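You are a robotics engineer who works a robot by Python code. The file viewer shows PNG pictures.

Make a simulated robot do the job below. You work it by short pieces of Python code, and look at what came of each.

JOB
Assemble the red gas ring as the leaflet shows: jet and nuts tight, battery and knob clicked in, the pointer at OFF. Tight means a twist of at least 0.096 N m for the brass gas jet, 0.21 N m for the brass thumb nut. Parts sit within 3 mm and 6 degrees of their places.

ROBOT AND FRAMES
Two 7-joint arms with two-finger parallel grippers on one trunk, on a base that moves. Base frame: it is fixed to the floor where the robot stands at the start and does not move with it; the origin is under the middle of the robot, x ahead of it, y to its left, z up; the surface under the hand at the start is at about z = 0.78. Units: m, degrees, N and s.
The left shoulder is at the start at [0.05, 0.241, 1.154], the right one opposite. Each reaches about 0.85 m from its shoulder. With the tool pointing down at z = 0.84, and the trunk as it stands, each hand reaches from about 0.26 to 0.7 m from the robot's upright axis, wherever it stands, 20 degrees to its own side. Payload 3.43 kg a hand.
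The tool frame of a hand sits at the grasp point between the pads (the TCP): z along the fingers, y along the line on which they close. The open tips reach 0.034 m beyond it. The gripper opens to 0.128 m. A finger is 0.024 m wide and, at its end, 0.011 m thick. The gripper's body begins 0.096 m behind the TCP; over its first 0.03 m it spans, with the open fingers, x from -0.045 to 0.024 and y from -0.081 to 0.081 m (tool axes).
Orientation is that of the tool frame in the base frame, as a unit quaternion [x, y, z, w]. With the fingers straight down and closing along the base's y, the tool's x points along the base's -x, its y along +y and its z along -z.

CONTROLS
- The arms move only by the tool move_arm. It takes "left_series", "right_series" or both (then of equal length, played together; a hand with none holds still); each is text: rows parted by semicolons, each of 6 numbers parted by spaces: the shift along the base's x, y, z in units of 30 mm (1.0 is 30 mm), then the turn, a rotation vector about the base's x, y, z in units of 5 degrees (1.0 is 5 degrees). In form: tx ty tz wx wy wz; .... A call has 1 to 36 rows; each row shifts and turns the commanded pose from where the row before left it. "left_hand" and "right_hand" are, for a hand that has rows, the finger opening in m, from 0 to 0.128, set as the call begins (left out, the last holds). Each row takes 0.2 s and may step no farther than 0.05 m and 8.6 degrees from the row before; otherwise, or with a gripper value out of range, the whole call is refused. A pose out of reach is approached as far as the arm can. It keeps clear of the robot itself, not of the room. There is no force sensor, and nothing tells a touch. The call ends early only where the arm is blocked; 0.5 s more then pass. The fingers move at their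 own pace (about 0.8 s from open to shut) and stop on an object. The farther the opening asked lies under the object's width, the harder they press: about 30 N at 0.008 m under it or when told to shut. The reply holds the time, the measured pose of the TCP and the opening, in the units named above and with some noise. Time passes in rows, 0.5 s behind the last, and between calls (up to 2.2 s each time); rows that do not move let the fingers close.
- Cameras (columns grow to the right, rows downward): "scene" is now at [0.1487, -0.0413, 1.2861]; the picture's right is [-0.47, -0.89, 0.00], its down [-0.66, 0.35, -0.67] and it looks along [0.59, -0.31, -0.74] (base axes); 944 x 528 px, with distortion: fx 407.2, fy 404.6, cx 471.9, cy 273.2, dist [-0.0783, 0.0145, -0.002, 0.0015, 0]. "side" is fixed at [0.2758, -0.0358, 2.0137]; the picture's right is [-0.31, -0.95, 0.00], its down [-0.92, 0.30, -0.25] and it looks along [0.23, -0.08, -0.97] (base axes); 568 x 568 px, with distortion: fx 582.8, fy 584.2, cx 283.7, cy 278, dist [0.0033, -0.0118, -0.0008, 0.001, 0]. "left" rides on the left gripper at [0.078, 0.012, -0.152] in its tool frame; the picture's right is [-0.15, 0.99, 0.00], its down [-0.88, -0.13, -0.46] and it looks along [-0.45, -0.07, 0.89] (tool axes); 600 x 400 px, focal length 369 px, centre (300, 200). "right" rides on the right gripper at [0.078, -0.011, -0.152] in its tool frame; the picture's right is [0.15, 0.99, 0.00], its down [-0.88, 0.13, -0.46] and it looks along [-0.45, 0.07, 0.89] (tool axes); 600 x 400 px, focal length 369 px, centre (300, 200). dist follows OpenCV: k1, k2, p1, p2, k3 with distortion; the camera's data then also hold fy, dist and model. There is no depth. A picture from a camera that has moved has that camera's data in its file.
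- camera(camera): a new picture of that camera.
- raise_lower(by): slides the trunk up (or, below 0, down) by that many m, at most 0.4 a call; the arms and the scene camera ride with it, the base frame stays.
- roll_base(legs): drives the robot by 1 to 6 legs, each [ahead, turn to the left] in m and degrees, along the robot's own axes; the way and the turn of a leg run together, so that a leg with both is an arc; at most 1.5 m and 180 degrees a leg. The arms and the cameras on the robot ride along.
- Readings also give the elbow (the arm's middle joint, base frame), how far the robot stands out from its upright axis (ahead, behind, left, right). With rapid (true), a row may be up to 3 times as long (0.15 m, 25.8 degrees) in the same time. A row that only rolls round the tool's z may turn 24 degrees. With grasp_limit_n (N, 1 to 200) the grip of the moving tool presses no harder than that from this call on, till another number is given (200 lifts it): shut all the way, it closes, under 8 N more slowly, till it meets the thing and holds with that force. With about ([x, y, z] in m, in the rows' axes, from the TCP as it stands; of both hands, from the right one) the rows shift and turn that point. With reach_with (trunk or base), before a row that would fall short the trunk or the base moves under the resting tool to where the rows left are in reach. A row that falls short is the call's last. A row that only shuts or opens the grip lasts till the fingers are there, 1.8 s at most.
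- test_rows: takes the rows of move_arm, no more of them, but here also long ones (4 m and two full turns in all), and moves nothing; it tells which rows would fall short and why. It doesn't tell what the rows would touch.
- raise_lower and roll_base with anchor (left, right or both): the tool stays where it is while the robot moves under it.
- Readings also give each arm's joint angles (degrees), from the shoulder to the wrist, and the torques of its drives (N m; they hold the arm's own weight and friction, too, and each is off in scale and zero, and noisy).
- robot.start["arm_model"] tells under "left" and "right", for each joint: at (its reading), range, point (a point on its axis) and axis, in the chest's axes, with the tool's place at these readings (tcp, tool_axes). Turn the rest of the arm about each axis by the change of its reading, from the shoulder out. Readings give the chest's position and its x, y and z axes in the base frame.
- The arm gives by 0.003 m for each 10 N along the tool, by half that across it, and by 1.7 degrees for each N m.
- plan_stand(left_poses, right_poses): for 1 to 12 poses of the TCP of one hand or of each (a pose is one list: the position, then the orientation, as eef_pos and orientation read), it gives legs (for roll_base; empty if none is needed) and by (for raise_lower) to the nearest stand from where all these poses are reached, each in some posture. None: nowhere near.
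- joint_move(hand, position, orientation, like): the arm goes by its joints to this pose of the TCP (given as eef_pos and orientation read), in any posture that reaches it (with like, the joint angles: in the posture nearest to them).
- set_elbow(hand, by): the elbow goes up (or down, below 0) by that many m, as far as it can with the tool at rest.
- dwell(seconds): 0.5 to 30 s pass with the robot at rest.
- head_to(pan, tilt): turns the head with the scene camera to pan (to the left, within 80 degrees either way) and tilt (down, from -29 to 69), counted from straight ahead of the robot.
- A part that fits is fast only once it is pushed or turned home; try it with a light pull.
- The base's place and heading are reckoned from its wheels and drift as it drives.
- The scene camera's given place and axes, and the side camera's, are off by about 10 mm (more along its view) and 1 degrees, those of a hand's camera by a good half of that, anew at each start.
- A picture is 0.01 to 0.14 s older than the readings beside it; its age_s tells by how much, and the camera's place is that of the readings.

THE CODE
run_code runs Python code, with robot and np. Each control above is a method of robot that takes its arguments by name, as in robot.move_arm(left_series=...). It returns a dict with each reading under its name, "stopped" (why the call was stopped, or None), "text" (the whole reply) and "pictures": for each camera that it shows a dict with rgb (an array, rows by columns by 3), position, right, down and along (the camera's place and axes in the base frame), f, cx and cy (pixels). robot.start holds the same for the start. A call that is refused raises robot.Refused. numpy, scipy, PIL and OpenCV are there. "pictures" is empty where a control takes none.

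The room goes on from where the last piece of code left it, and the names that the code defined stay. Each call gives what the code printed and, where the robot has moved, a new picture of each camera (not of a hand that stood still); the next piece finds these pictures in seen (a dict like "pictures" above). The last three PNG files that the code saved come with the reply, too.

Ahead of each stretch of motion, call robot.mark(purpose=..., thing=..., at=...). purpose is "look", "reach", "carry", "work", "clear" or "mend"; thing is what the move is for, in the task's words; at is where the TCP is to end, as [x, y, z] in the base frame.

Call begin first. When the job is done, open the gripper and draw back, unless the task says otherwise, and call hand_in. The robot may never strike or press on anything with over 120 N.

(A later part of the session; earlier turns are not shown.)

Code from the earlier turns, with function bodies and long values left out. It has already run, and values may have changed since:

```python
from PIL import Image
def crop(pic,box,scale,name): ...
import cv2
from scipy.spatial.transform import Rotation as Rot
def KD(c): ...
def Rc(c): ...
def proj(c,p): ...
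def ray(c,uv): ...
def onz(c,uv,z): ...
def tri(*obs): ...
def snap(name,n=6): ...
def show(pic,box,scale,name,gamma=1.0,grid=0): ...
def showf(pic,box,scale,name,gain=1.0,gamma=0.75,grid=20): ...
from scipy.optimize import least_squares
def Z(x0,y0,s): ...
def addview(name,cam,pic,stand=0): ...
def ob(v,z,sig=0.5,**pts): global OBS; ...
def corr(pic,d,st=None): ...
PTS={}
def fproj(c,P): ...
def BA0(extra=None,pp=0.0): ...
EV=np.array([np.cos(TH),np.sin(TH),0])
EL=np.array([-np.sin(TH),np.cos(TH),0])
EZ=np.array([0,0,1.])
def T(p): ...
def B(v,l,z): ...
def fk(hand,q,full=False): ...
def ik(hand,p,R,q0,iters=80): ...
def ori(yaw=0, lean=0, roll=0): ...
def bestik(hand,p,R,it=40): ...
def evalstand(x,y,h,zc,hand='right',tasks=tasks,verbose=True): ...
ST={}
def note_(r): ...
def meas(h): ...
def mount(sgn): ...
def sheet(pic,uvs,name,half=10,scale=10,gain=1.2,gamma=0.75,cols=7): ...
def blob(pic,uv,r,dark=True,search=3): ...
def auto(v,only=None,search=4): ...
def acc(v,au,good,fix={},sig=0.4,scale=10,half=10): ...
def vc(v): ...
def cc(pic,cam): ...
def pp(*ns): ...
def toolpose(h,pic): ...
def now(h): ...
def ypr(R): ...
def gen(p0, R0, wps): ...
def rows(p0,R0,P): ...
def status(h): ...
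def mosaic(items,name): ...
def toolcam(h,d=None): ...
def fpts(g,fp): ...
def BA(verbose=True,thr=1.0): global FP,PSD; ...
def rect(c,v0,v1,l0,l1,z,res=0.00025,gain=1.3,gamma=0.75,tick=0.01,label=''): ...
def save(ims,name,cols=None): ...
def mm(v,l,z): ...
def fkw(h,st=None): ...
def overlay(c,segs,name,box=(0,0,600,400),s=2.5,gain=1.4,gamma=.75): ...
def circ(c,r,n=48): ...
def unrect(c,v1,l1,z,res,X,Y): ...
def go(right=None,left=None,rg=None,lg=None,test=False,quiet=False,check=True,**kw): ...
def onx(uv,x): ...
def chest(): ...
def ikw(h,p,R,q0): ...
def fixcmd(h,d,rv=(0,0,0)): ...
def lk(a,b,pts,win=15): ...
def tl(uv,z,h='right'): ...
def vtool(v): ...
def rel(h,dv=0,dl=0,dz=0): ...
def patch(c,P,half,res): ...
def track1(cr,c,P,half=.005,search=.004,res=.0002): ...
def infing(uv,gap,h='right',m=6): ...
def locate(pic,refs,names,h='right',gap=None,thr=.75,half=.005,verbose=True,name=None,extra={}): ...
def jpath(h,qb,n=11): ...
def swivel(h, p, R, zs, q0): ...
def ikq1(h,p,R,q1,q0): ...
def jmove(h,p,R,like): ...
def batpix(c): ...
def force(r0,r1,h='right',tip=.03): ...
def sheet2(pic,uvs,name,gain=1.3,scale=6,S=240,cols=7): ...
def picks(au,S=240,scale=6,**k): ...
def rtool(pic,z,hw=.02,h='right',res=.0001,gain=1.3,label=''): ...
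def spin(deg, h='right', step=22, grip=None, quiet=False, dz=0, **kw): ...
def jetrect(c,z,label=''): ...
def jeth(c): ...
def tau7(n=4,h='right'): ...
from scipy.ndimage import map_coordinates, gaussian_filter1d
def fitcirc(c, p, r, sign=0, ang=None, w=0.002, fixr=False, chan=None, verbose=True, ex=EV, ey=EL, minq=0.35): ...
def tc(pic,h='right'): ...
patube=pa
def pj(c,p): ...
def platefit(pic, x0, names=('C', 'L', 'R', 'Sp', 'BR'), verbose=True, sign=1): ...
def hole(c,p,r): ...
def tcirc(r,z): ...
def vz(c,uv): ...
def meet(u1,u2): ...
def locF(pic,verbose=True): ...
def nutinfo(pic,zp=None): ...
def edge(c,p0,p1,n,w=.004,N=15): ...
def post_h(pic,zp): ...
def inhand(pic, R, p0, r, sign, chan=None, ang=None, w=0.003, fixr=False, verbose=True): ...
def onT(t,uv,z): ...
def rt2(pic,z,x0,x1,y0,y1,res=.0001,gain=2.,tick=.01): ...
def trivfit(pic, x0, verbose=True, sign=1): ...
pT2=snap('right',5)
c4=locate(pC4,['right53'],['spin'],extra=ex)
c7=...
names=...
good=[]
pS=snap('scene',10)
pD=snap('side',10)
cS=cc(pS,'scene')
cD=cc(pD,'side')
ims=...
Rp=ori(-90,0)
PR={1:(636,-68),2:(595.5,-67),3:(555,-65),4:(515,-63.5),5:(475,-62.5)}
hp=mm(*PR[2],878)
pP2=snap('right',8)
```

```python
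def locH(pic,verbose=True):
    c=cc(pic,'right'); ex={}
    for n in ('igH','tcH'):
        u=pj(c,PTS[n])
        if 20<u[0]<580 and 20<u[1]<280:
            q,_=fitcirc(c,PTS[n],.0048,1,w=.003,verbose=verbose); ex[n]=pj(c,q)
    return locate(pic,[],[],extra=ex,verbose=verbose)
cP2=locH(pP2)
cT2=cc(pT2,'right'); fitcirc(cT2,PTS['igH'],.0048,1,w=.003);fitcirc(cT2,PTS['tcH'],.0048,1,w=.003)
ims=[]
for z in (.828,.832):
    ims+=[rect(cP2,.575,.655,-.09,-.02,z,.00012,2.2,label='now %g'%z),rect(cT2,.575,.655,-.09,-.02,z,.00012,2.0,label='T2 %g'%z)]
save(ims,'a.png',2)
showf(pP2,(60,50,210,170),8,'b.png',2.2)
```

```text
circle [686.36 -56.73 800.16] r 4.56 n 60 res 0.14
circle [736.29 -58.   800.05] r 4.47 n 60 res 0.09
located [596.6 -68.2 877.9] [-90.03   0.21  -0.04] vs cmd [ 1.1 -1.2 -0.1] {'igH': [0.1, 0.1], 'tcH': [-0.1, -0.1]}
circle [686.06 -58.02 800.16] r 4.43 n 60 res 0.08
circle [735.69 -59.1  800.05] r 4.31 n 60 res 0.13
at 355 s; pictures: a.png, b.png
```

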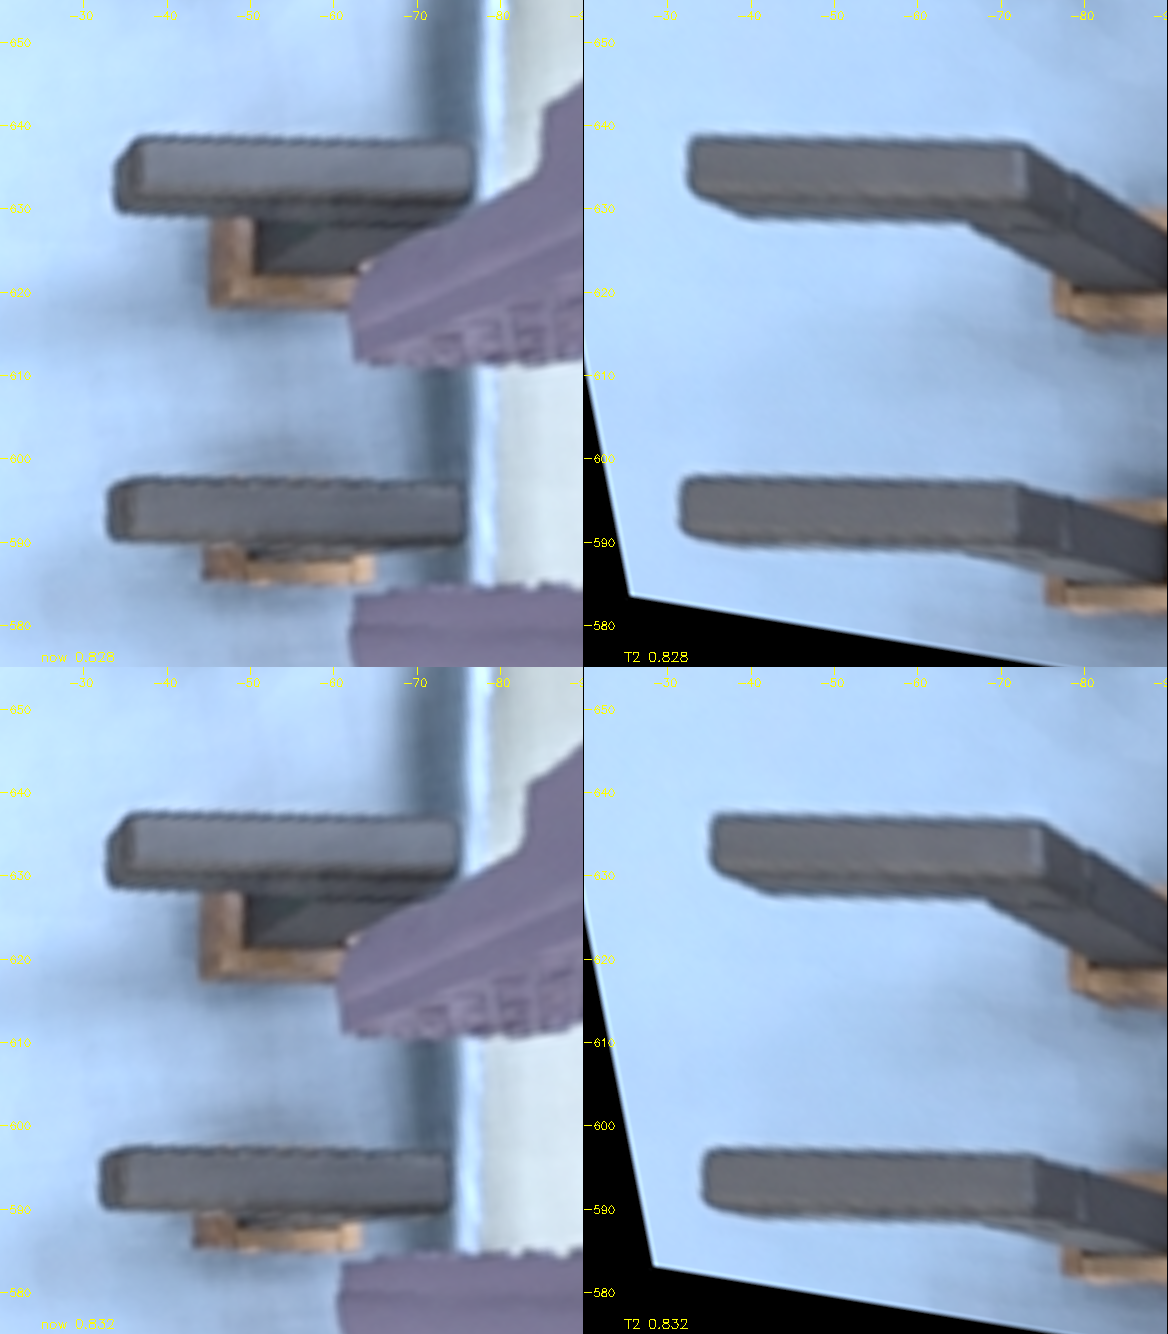

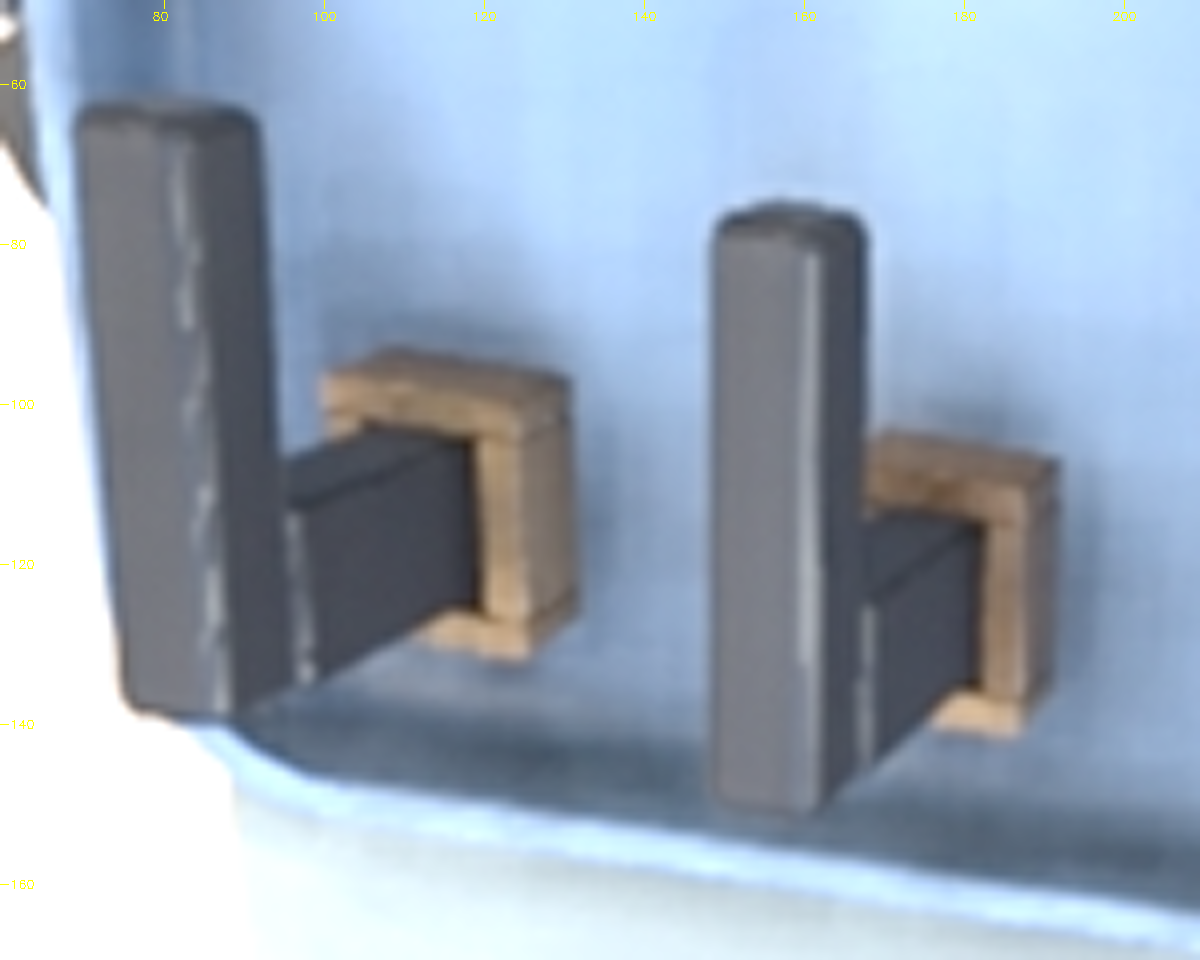

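```python
from scipy.spatial import ConvexHull
def boxc(x0,x1,y0,y1,z0,z1): return np.array([[x,y,z] for x in(x0,x1) for y in(y0,y1) for z in(z0,z1)])
def sil(c,boxes,rad,n=10):
    # silhouette samples of rounded boxes (world corners of the shrunk boxes): list of (box,i,j,t)
    H=[];S=[]
    for B in boxes:
        uv=fproj(c,B); H.append((uv,ConvexHull(uv)))
    for b,(uv,h) in enumerate(H):
        vs=h.vertices
        for i,j in zip(vs,np.roll(vs,-1)):
            L=np.linalg.norm(uv[j]-uv[i]); m=int(L/2.5)
            for t in (np.arange(m)+.5)/max(m,1):
                if min(t,1-t)*L<1.2: continue
                q=uv[i]*(1-t)+uv[j]*t
                if any(np.all(h2.equations[:,:2]@q+h2.equations[:,2]<4.5) for k,(u2,h2) in enumerate(H) if k!=b): continue
                S.append((b,i,j,t))
    return S
def silpts(c,boxes,rad,S):
    A=np.array([boxes[b][i] for b,i,j,t in S]); B=np.array([boxes[b][j] for b,i,j,t in S]); t=np.array([s[3] for s in S])[:,None]
    P=A*(1-t)+B*t; uv=fproj(c,P); d=fproj(c,B)-fproj(c,A); d/=np.linalg.norm(d,axis=1)[:,None]; nrm=np.stack([d[:,1],-d[:,0]],1)
    rp=rad*c['f']/((P-c['position'])@c['along'])
    return uv+nrm*rp[:,None],nrm,P
def fitsil(cs,model,x0,sig,rad=.001,keep=None,w=4,it=4,minq=2.5,chan=(1/3,1/3,1/3),sign=1):
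    x=np.array(x0,float); x0=x.copy(); sig=np.array(sig,float)
    ims=[c['f32']@np.array(chan) for c in cs]
    for k in range(it):
        data=[]
        for ci,(c,im) in enumerate(zip(cs,ims)):
            bx=model(x,ci); S=sil(c,bx,rad); uv,nr,P=silpts(c,bx,rad,S); tt=np.linspace(-w,w,41); S2=[];Q=[]
            for s,u,n_,p in zip(S,uv,nr,P):
                if not(4<u[0]<595 and 4<u[1]<395) or (keep and not keep(ci,u,p)): continue
                pr=u+tt[:,None]*n_; g=sign*gaussian_filter1d(map_coordinates(im,[pr[:,1],pr[:,0]],order=3,mode='nearest'),2,order=1)/(tt[1]-tt[0])
                m=np.argmax(g[2:-2])+2
                if g[m]>minq: S2.append(s); Q.append(pr[m])
            data.append((S2,np.array(Q)))
        def f(y):
            r=[]
            for ci,(c,(S2,Q)) in enumerate(zip(cs,data)):
                uv,nr,_=silpts(c,model(y,ci),rad,S2); r.append(((uv-Q)*nr).sum(1)/.4)
            return np.r_[np.concatenate(r),(y-x0)/sig]
        s=least_squares(f,x,loss='cauchy',x_scale=np.minimum(sig,1)); x=s.x; w=max(2,w*.7)
    return x,np.median(np.abs(s.fun[:-len(x)]))*.4,data
def prong(v,l,zt,yaw,th=8,L=41,ah=8,lw=14,H=36,tilt=0,roll=0,rad=1.):
    # (v,l): the leg's axis at the top; yaw: arm direction from +v
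    Rm=Rot.from_euler('ZYX',[yaw,tilt,roll],degrees=True).as_matrix()
    bs=[boxc(-lw/2+rad,L-lw/2-rad,-th/2+rad,th/2-rad,-ah+rad,-rad),boxc(-lw/2+rad,lw/2-rad,-th/2+rad,th/2-rad,-H+rad,-ah+rad)]
    return [np.array([mm(*q) for q in b@Rm.T+[v,l,zt]]) for b in bs]
cT2=locH(pT2,False); cs=[cP2,cT2]; gp=[.0242,.09]
def model(x,ci):
    out=[]
    for k in range(5):
        if ci==1 and k>1: break
        out+=prong(x[5+3*k],x[6+3*k],x[0],x[7+3*k],x[1],x[2],x[3],x[4],H=34)
    return out
x0=[833,8,41,8,14]+sum([[v-1.5,l,90] for v,l in PR.values()],[])
x,res,data=fitsil(cs,model,x0,[3,1,2,2,2]+[5,5,5]*5,keep=lambda ci,u,p: not infing(u,gp[ci],'right') and p[2]>.804,w=5,it=5)
print(np.round(x[:5],2),res); print(np.round(x[5:].reshape(5,3),2))
def drawfit(c,bx,name,box,s=4,gain=2,rad=.001,Q=None):
    showf(c,box,s,name,gain); im=np.array(Image.open(name)); uv,_,_=silpts(c,bx,rad,sil(c,bx,rad))
    for u in uv: cv2.circle(im,tuple(np.round((u-box[:2]+.5)*s).astype(int)),1,(255,0,0),-1)
    if Q is not None:
        for u in Q: cv2.circle(im,tuple(np.round((u-box[:2]+.5)*s).astype(int)),1,(0,255,0),-1)
    Image.fromarray(im).save(name)
drawfit(cP2,model(x,0),'a.png',(60,50,400,200),5); drawfit(cT2,model(x,1),'b.png',(450,0,600,130),6)
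```

```text
[834.61   7.52  41.69  11.13  14.72] 0.11113275815467155
[[632.86 -68.65  88.46]
 [593.1  -67.74  88.86]
 [553.09 -64.65  88.33]
 [513.17 -63.78  87.83]
 [473.13 -62.93  87.09]]
at 355 s; pictures: a.png, b.png
```

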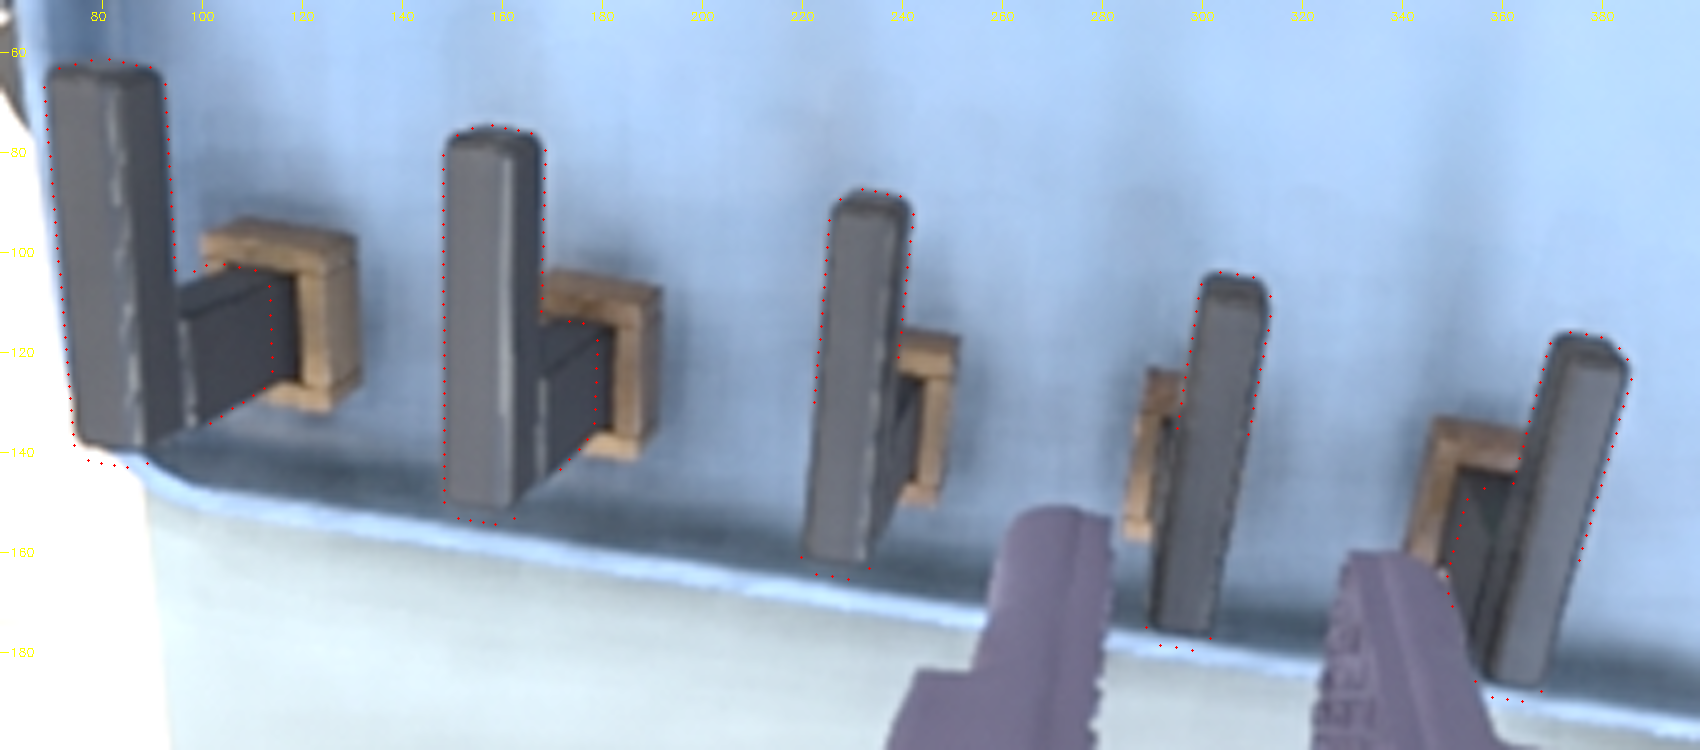

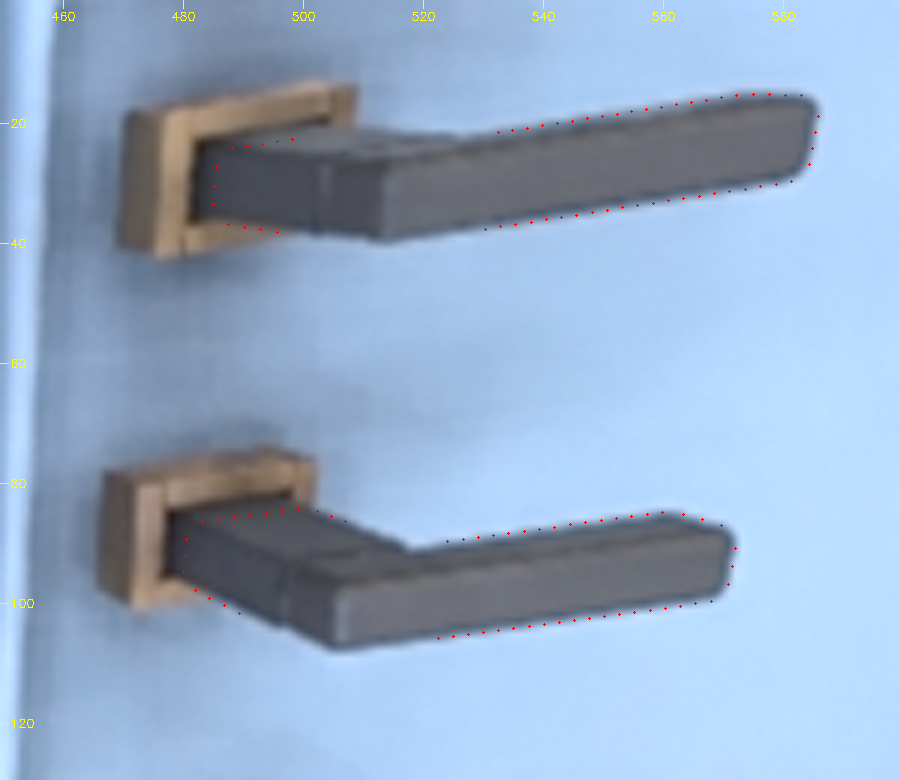

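```python
x1=x.copy(); x1[:5]=[834,7.6,39.7,10,13.7]; x1[6::3]+=1.3
def model(x,ci):
    out=[]
    for k in range(5):
        if ci==1 and k>1: break
        out+=prong(x[5+3*k],x[6+3*k],x[0],x[7+3*k],x[1],x[2],x[3],x[4],H=40)
    return out
x,res,data=fitsil(cs,model,x1,[3,1,2,2,2]+[5,5,5]*5,keep=lambda ci,u,p: not infing(u,gp[ci],'right') and p[2]>.799,w=2.2,it=3,minq=1.5)
print(np.round(x[:5],2),res); print(np.round(x[5:].reshape(5,3),2))
drawfit(cP2,model(x,0),'a.png',(60,50,400,200),5,Q=data[0][1]); drawfit(cT2,model(x,1),'b.png',(450,0,600,130),6,Q=data[1][1])
xP=x.copy()
```

```text
[834.46   7.54  40.6   11.07  14.51] 0.109467403219167
[[633.12 -67.76  88.97]
 [593.23 -66.75  89.09]
 [552.96 -63.64  87.98]
 [513.19 -62.77  87.88]
 [473.11 -61.9   87.07]]
at 355 s; pictures: a.png, b.png
```

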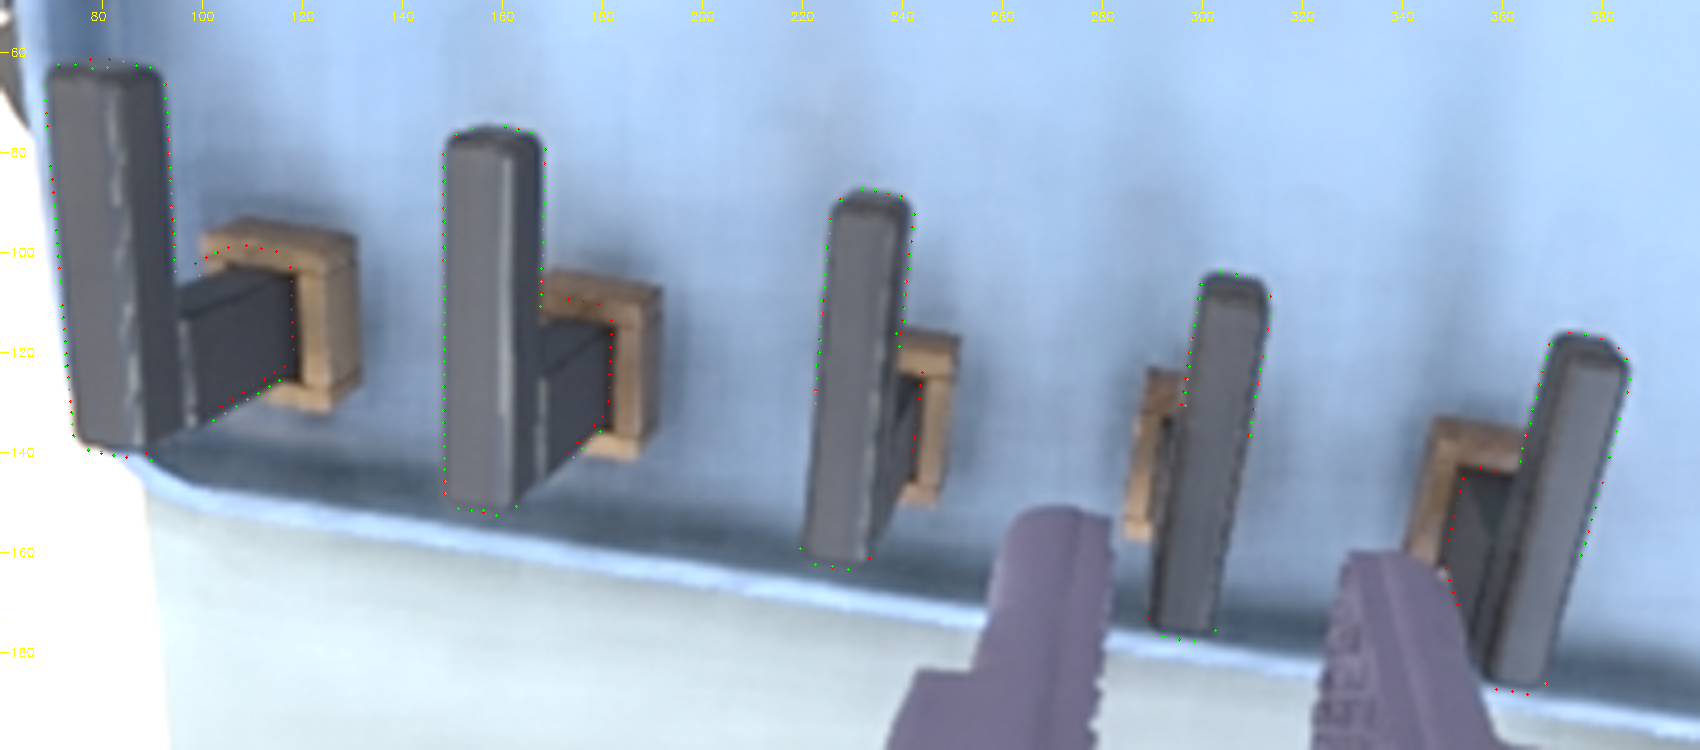

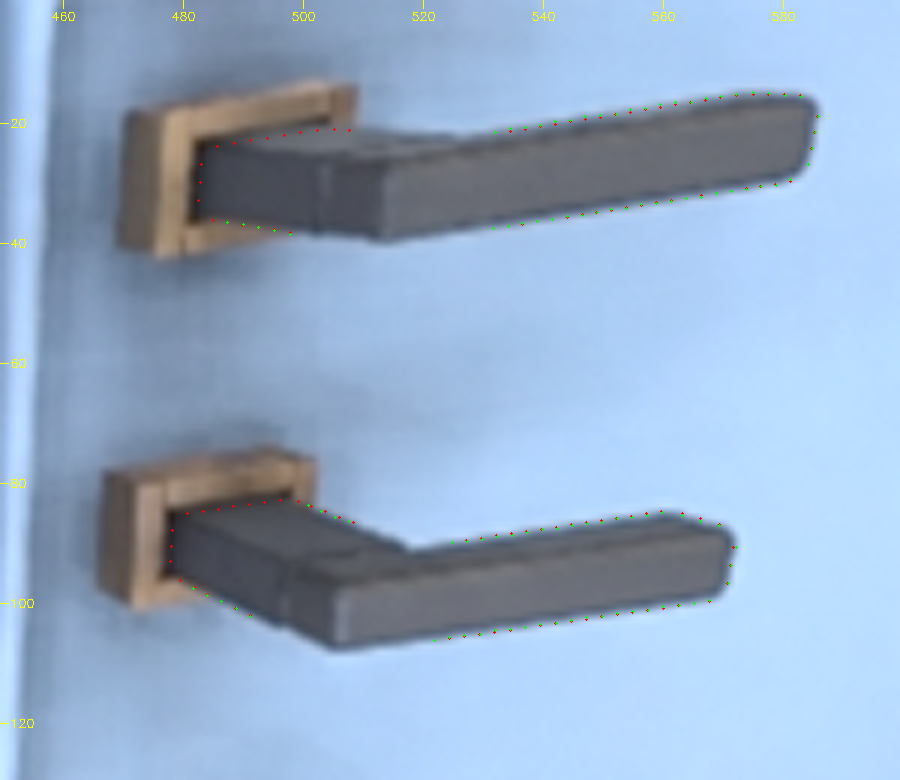

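```python
def model(x,ci):
    out=[]
    for k in range(5):
        if ci==1 and k>1: break
        out+=prong(x[5+3*k],x[6+3*k],x[0],x[7+3*k],x[1],x[2],x[3],x[4],H=39,tilt=x[20+k],roll=x[25+k])
    return out
x1=np.r_[xP,[0,0,2.5,2.5,2.5],[0]*5]; x1[2]=40; x1[3]=10; x1[4]=13.7
x,res,data=fitsil(cs,model,x1,[3,1,.5,1,.5]+[5,5,5]*5+[3]*5+[1]*5,keep=lambda ci,u,p: not infing(u,gp[ci],'right') and p[2]>.7975,w=2.2,it=3,minq=1.5)
print(np.round(x[:5],2),res); print(np.round(np.c_[x[5:20].reshape(5,3),x[20:25],x[25:]],2))
drawfit(cP2,model(x,0),'a.png',(60,50,400,200),5,Q=data[0][1])
xP2=x.copy()
save([rect(cP2,.455,.655,-.085,-.045,.794,.00014,2.2,label='holders')],'b.png')
```

```text
[834.21   7.54  40.54  11.21  14.15] 0.10067795522016293
[[633.07 -67.96  89.06  -0.99  -0.77]
 [593.27 -67.05  89.22  -0.93  -0.02]
 [553.09 -63.72  88.99   3.19  -0.82]
 [513.08 -62.78  89.04   3.62   0.16]
 [472.9  -61.96  88.84   3.28  -0.64]]
at 355 s; pictures: a.png, b.png
```

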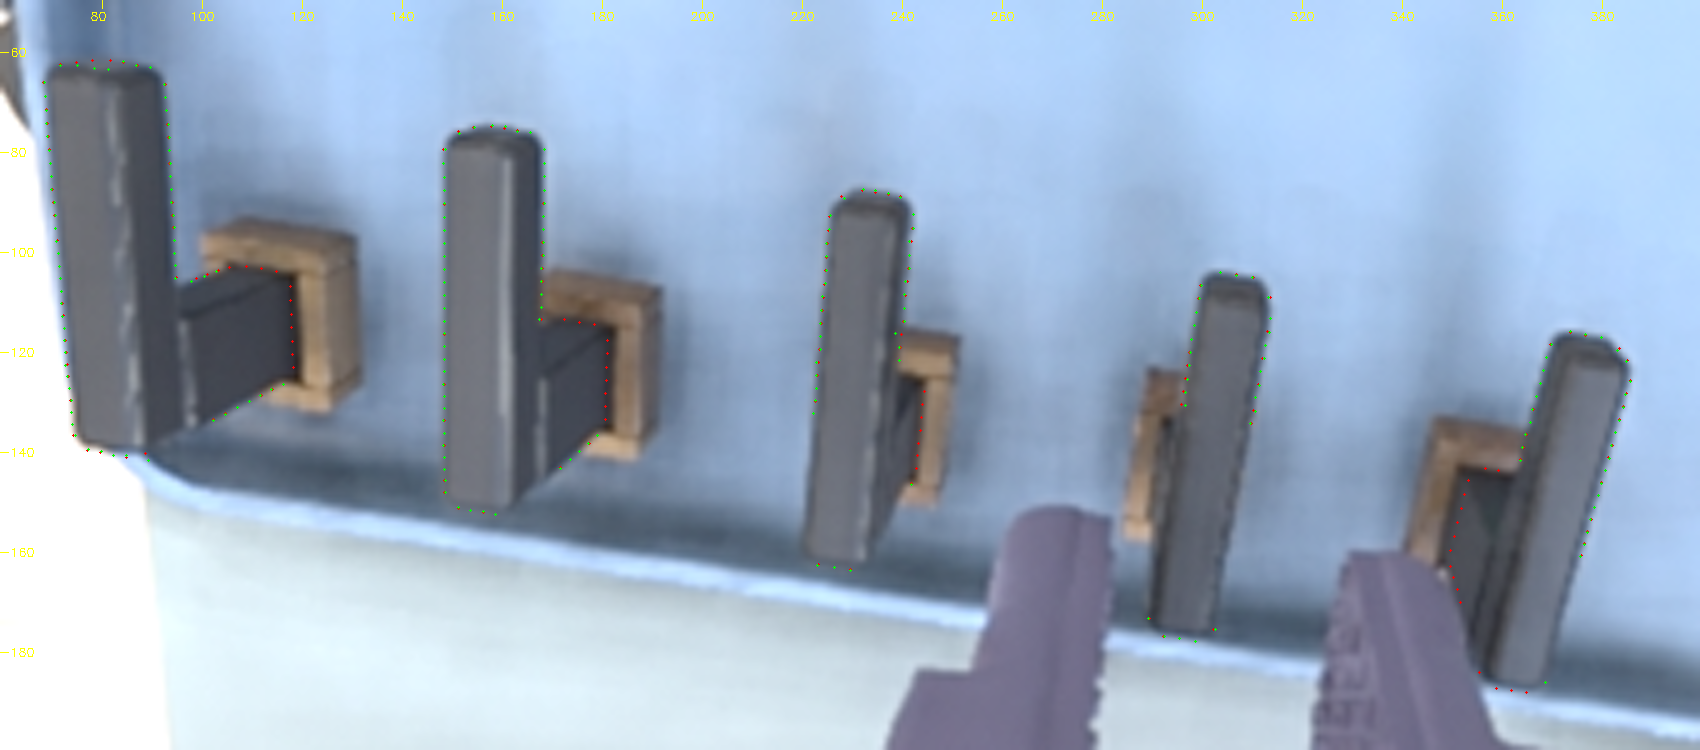

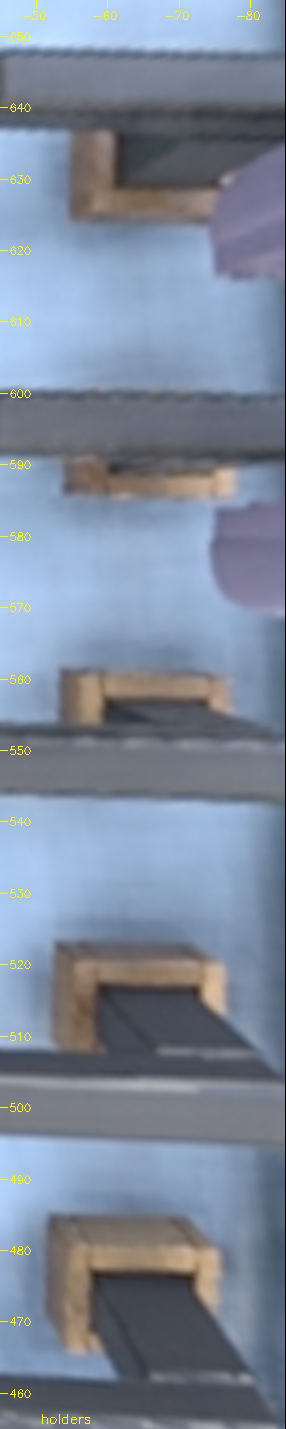

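```python
PRm={k+1:tuple(xP2[5+3*k:7+3*k]) for k in range(5)}
g=mm(PRm[2][0]-1.1,PRm[2][1]+1.2,851.6); Rg=ori(-90.8,0)
robot.mark(purpose='reach',thing='prong',at=g.tolist())
go(right=[(g+mm(0,0,17),Rg,.01),(g,Rg,.007)],quiet=True)
go(right=[('wait',1)],rg=0.0,grasp_limit_n=20)
pG=snap('right',8); cG=locH(pG)
def inprong(pic,gap,x0=(0,0,17.3,0,0),name='a.png',w=3.5,show=True):
    # prong pose in tool axes: leg axis at top (x,y,z), yaw, tilt (arm tip down >0)
    t=tc(pic)
    def mdl(x,ci):
        Rm=np.diag([1,-1,-1.])@Rot.from_euler('ZY',[x[3],x[4]],degrees=True).as_matrix(); r=1.
        return [(boxc(-7+r,33.5-r,-3.77+r,3.77-r,-11.2+r,-r)@Rm.T+x[:3])/1000]
    x,res,d=fitsil([t],mdl,x0,[2,1,.7,1,1],keep=lambda ci,u,p: p[0]>.017 or (p[0]<x0[0]/1000-.004 and abs(p[1])<.002),w=w,it=3,minq=1.5)
    print('in hand',np.round(x,2),round(res,2))
    if show: drawfit(t,mdl(x,0),name,(260,95,350,220),7,Q=d[0][1])
    return x
xh=inprong(pG,ST['right_finger_gap'])
print('expected in tool',np.round(cG['tR'].T@(mm(*PRm[2],834.2)-cG['tp'])*1000,2))
```

```text
right TCP [593.6 -66.5 851.2] ypr [-90.7   0.2  -0.1] err [ 1.4 -0.6 -0.4] [-0.2   0.15  0.06] read-cam [-0.5  1.2  0.7] gap 0.0075 
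   q [70.9, 64.0, -80.4, 111.8, -100.5, 86.2, -17.1] tau [10.98, 1.7, 6.68, 1.22, 0.02, 0.1, 0.02] t 357.0
circle [686.98 -57.12 800.16] r 4.52 n 60 res 0.11
circle [737.08 -58.1  800.05] r 4.39 n 60 res 0.07
located [593.5 -66.  850.5] [-90.75   0.19  -0.16] vs cmd [ 1.3 -0.1 -1.1] {'igH': [0.3, -0.1], 'tcH': [-0.3, 0.1]}
in hand [-1.47  0.46 17.84  0.55  0.18] 0.13
expected in tool [-1.01 -0.13 16.32]
at 357 s; pictures: scene, right, side, a.png
```

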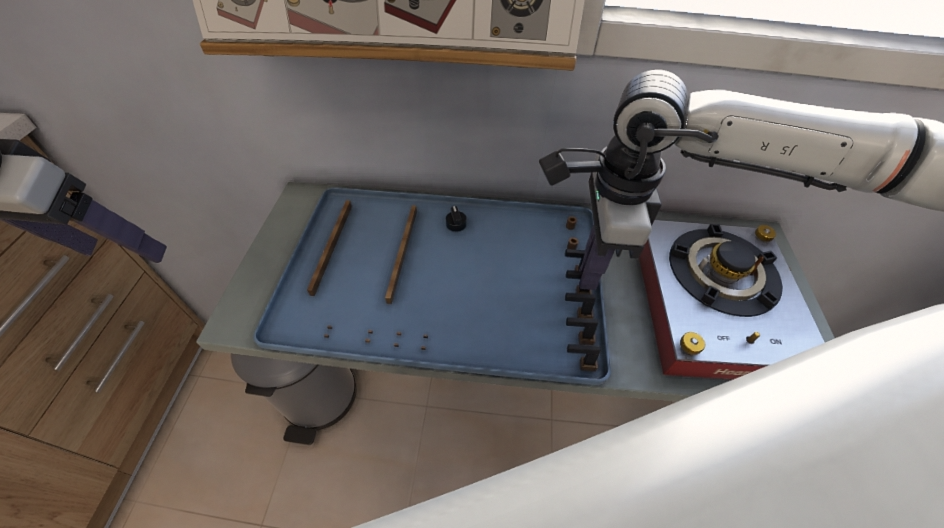

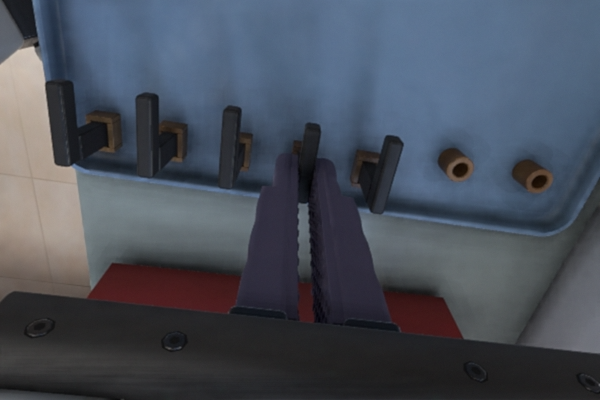

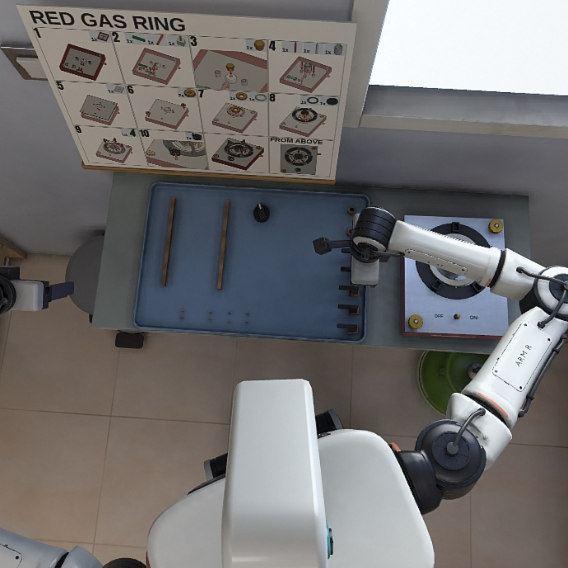

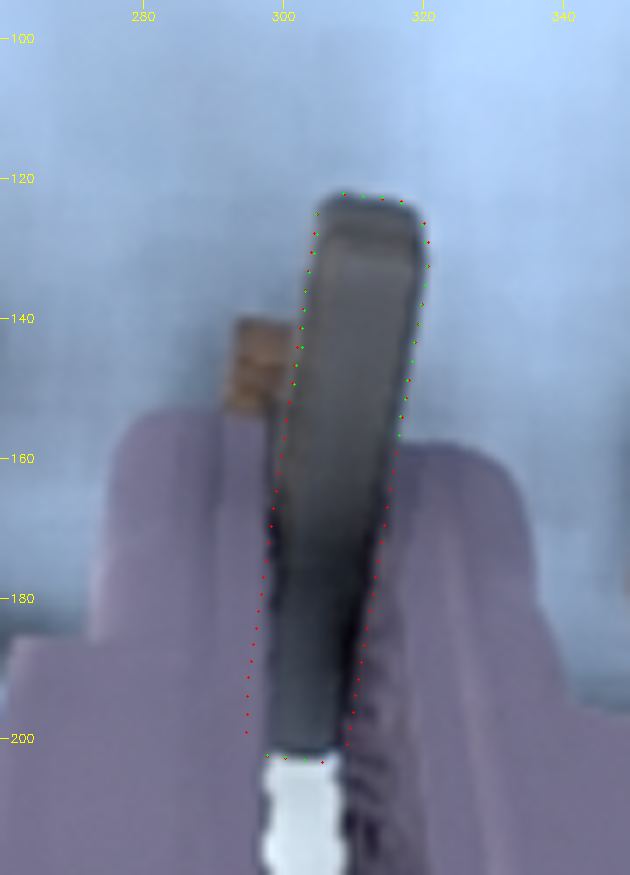

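```python
def rectR(c,p,a,half=(16,13),res=.1,gain=2.,z=None):
    # patch round p (mm) with radial direction a upward
    er=np.cos(np.radians(a))*EV+np.sin(np.radians(a))*EL; et=np.cross(EZ,er)
    X,Y=np.meshgrid(np.arange(half[0],-half[0],-res),np.arange(half[1],-half[1],-res),indexing='ij')
    P=mm(*p)+(X[...,None]*er+Y[...,None]*et)/1000
    uv=fproj(c,P.reshape(-1,3)).reshape(X.shape+(2,)).astype(np.float32)
    im=cv2.remap(c['f32'].astype(np.float32),uv[...,0],uv[...,1],cv2.INTER_CUBIC); im=(np.clip(im*gain/255,0,1)**.7*255).astype(np.uint8).copy()
    for hx,hy in((10.5,7.6),(7.5,4.6)):
        for sx in(-1,1):
            for sy in(-1,1):
                u=(int((half[1]-sy*hy)/res),int((half[0]-sx*hx)/res)); cv2.drawMarker(im,u,(255,0,0),0,7,1)
    im[:,-1]=0; im[-1]=0; return im
TV=[620.6,-270.7,0.]
def sock(a,z=846): return (TV[0]+70*np.cos(np.radians(a+TV[2])),TV[1]+70*np.sin(np.radians(a+TV[2])),z)
cT2n=cc(pT2,'right')
save([rectR(c,sock(a),a) for c in (c4,c7,cT2n) for a in(0,72,144,-144,-72)],'a.png',5)
```

```text
at 357 s; pictures: a.png
```

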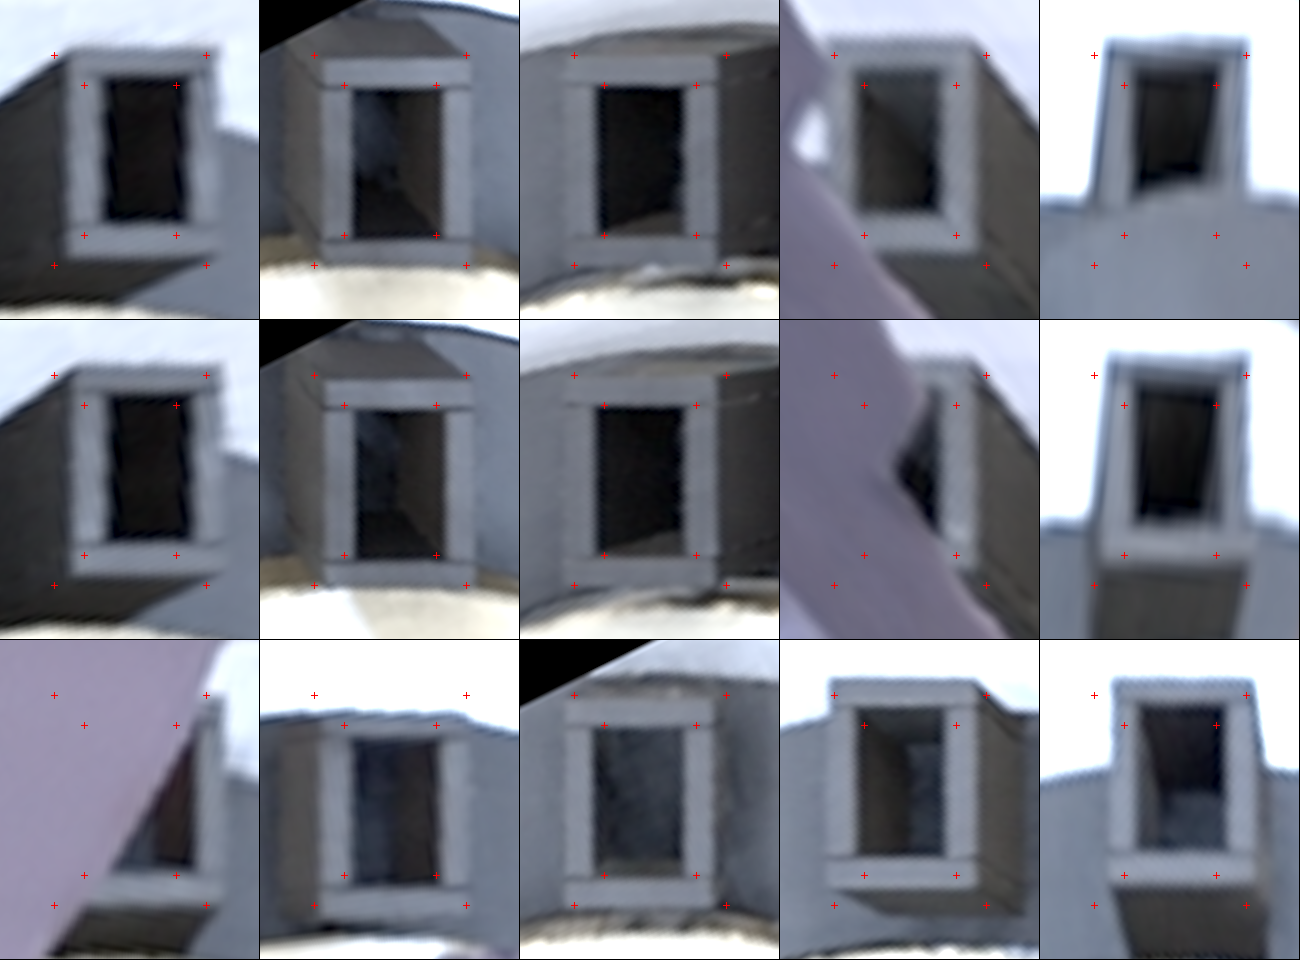

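```python
def fitedges(cs,model,x0,sig,keep=None,w=3,it=3,minq=1.5,verbose=False):
    # model(x,ci)-> P (n,3), N (n,3) direction in which the picture gets brighter
    x=np.array(x0,float); x0=x.copy(); sig=np.array(sig,float); ims=[(c['f32'].mean(2)/255)**1.0*255 for c in cs]
    def pn(c,P,N,D):
        uv=fproj(c,P); d=fproj(c,P+D*.001)-uv; d/=np.linalg.norm(d,axis=1)[:,None]; n=np.stack([d[:,1],-d[:,0]],1)
        return uv,n*np.sign(((fproj(c,P+N*.001)-uv)*n).sum(1))[:,None]
    for k in range(it):
        data=[]
        for ci,(c,im) in enumerate(zip(cs,ims)):
            P,N,D=model(x,ci); uv,nr=pn(c,P,N,D); tt=np.linspace(-w,w,41); I=[];Q=[]
            for i,(u,n_) in enumerate(zip(uv,nr)):
                if not(4<u[0]<595 and 4<u[1]<395) or (keep and not keep(ci,u,P[i])): continue
                pr=u+tt[:,None]*n_; g=gaussian_filter1d(map_coordinates(im,[pr[:,1],pr[:,0]],order=3,mode='nearest'),2,order=1)/(tt[1]-tt[0]); m=np.argmax(g[2:-2])+2
                if g[m]>minq and 2<m<38: I.append(i); Q.append(pr[m])
            data.append((np.array(I,int),np.array(Q).reshape(-1,2)))
        def f(y):
            r=[]
            for ci,(c,(I,Q)) in enumerate(zip(cs,data)):
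                P,N,D=model(y,ci); uv,nr=pn(c,P[I],N[I],D[I]); r.append(((uv-Q)*nr).sum(1)/.3)
            return np.r_[np.concatenate(r),(y-x0)/sig]
        s=least_squares(f,x,loss='cauchy',x_scale=np.minimum(sig,1)); x=s.x; w=max(1.6,w*.7)
    return x,np.median(np.abs(s.fun[:-len(x)]))*.3,data
def rectedges(p,a,hx,hy,sgn=1,n=(9,5)):
    er=np.cos(np.radians(a))*EV+np.sin(np.radians(a))*EL; et=np.cross(EZ,er); P=[];N=[];D=[]; p=mm(*p)
    for s in(-1,1):
        for t in np.linspace(-.8,.8,n[0]): P.append(p+(t*hx*er+s*hy*et)/1000); N.append(s*sgn*et); D.append(er)
        for t in np.linspace(-.65,.65,n[1]): P.append(p+(s*hx*er+t*hy*et)/1000); N.append(s*sgn*er); D.append(et)
    return np.array(P),np.array(N),np.array(D)
ANG=(0,72,144,-144,-72)
def trivedges(v,l,z,rot,r,hx,hy,angs=ANG):
    E=[rectedges((v+r*np.cos(np.radians(a+rot)),l+r*np.sin(np.radians(a+rot)),z),a+rot,hx,hy) for a in angs]
    return [np.concatenate([e[i] for e in E]) for i in range(3)]
def locQ(pic,verbose=True,refs=['right53'],names=[]):
    c=cc(pic,'right'); ex={}
    for n in('qF','qB'):
        u=pj(c,PTS[n])
        if 15<u[0]<585 and 12<u[1]<280 and not infing(u,ST['right_finger_gap'],'right'): ex[n]=pj(c,fitcirc(c,PTS[n],.0026,-1,w=.002,verbose=verbose)[0])
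    return locate(pic,refs,names,extra=ex,verbose=verbose)
cs=[c4,c7,cT2n]; gp=[.0508,.0588,.09]
def model(x,ci):
    o=x[7:9] if ci==2 else (0,0)
    return trivedges(x[0]+o[0],x[1]+o[1],x[2],x[3],x[4],x[5],x[6])
x,res,d=fitedges(cs,model,[620.6,-271.7,846,0,70,7.35,4.3,0,0],[2,2,2,1,1,.5,.5,1,1],keep=lambda ci,u,p: not infing(u,gp[ci],'right'))
print(np.round(x,2),res,[len(q[0]) for q in d])
for n in('qF','qB'):
    try: fitcirc(cT2n,PTS[n],.0026,-1,w=.002)
    except Exception as e: print(e)
xT=x.copy()
```

```text
[ 620.36 -268.61  850.21   -0.19   69.26    7.41    4.41   -1.18   -2.36] 0.15985479566186322 [125, 112, 128]
circle [ 579.48 -272.24  837.3 ] r 2.38 n 60 res 0.04
circle [ 660.61 -272.59  837.3 ] r 2.35 n 60 res 0.12
at 357 s; pictures: none, as the robot has not moved
```

```python
ex={n:pj(cT2n,fitcirc(cT2n,PTS[n],.0026,-1,w=.002,verbose=False)[0]) for n in('qF','qB')}
cT2q=locate(pT2,[],[],extra=ex,verbose=False)
for cs_,gp_ in (([c4],[.0508]),([c7],[.0588]),([cT2q],[.09]),([c4,c7,cT2q],[.0508,.0588,.09])):
  for sr in (.01,1):
    x,res,d=fitedges(cs_,lambda x,ci:trivedges(*x),[620.3,-271.,847,0,70,7.4,4.4],[2,2,3,1,sr,.5,.5],keep=lambda ci,u,p: not infing(u,gp_[ci],'right'))
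    print(len(cs_),sr,np.round(x,2),round(res,3),[len(q[0]) for q in d])
TV=[x[0],x[1],x[3]]
save([rectR(c,(x[0]+x[4]*np.cos(np.radians(a+x[3])),x[1]+x[4]*np.sin(np.radians(a+x[3])),x[2]),a) for c in (c4,c7,cT2q) for a in ANG],'a.png',5)
```

```text
1 0.01 [ 620.55 -270.13  848.37   -0.07   70.      7.47    4.44] 0.161 [124]
1 1 [ 620.61 -270.72  847.71   -0.07   70.28    7.5     4.45] 0.16 [124]
1 0.01 [ 620.54 -270.16  848.56   -0.2    70.      7.47    4.44] 0.149 [112]
1 1 [ 620.61 -270.75  847.91   -0.2    70.29    7.5     4.46] 0.148 [112]
1 0.01 [ 620.39 -270.16  848.26   -0.22   70.      7.53    4.52] 0.087 [128]
1 1 [ 620.57 -270.4   847.59   -0.22   70.21    7.55    4.53] 0.087 [128]
3 0.01 [ 620.44 -270.16  848.43   -0.2    70.      7.49    4.47] 0.221 [125, 112, 129]
3 1 [ 620.44 -270.15  848.43   -0.2    70.      7.49    4.47] 0.228 [125, 112, 129]
at 357 s; pictures: a.png
```

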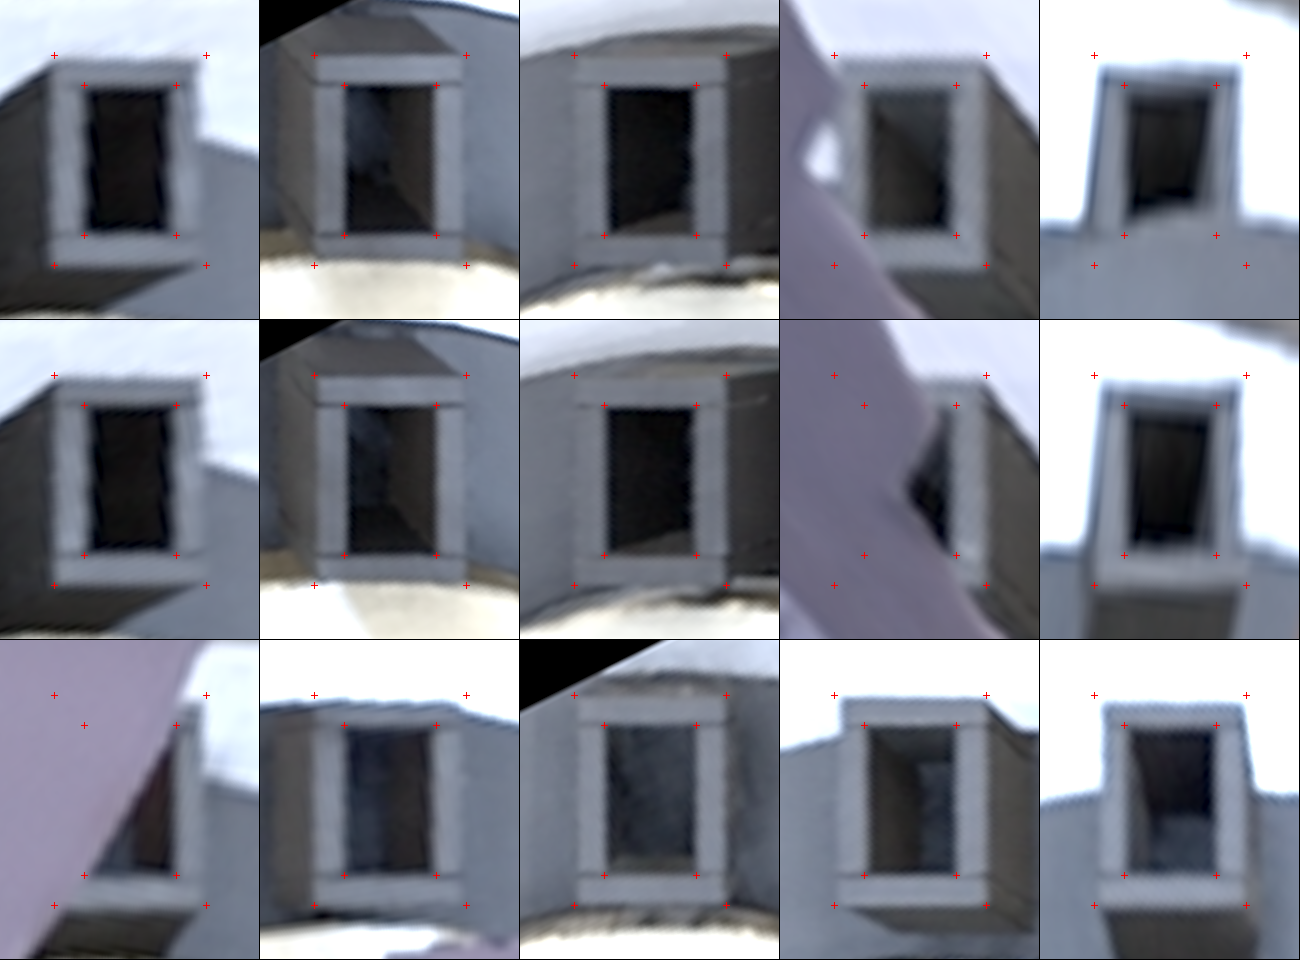

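```python
TV=[620.45,-270.15,-.2]
def hoverS(a,foot,yaw,h=4.,err=(1.2,0,-.3)):
    R=ori(yaw,0); return mm(*sock(a,848.4+h))-R@(np.array(foot)/1000)-mm(*err),R
foot=np.array([-1.2,.3,67.])
hs,Rs=hoverS(-72,foot,-72.2)
robot.mark(purpose='carry',thing='prong',at=(hs-mm(0,0,18)).tolist())
w=[(rel('right',0,0,16),None,.008),(mm(600,-115,915),ori(-87,0),.035),(mm(618,-200,947),ori(-81,0),.04),(mm(636,-312,947),ori(-74,0),.04),(hs+mm(0,0,11),Rs,.02),(hs,Rs,.007)]
go(right=w)
pH=snap('right',8); showf(pH,(100,0,500,260),3,'a.png',1.6)
```

```text
right TCP [ 641.1 -335.9  919.3] ypr [-72.1  -0.    0.1] err [ 1.1 -0.2 -0.4] [ 0.05 -0.1   0.08] read-cam [-0.8 -0.3  0.1] gap 0.0074 
   q [71.3, 95.4, -73.7, 95.5, -88.5, 87.4, -82.8] tau [5.49, 4.24, 7.12, 0.02, 0.04, 0.03, 0.09] t 360.2
at 360 s; pictures: scene, right, side, a.png
```

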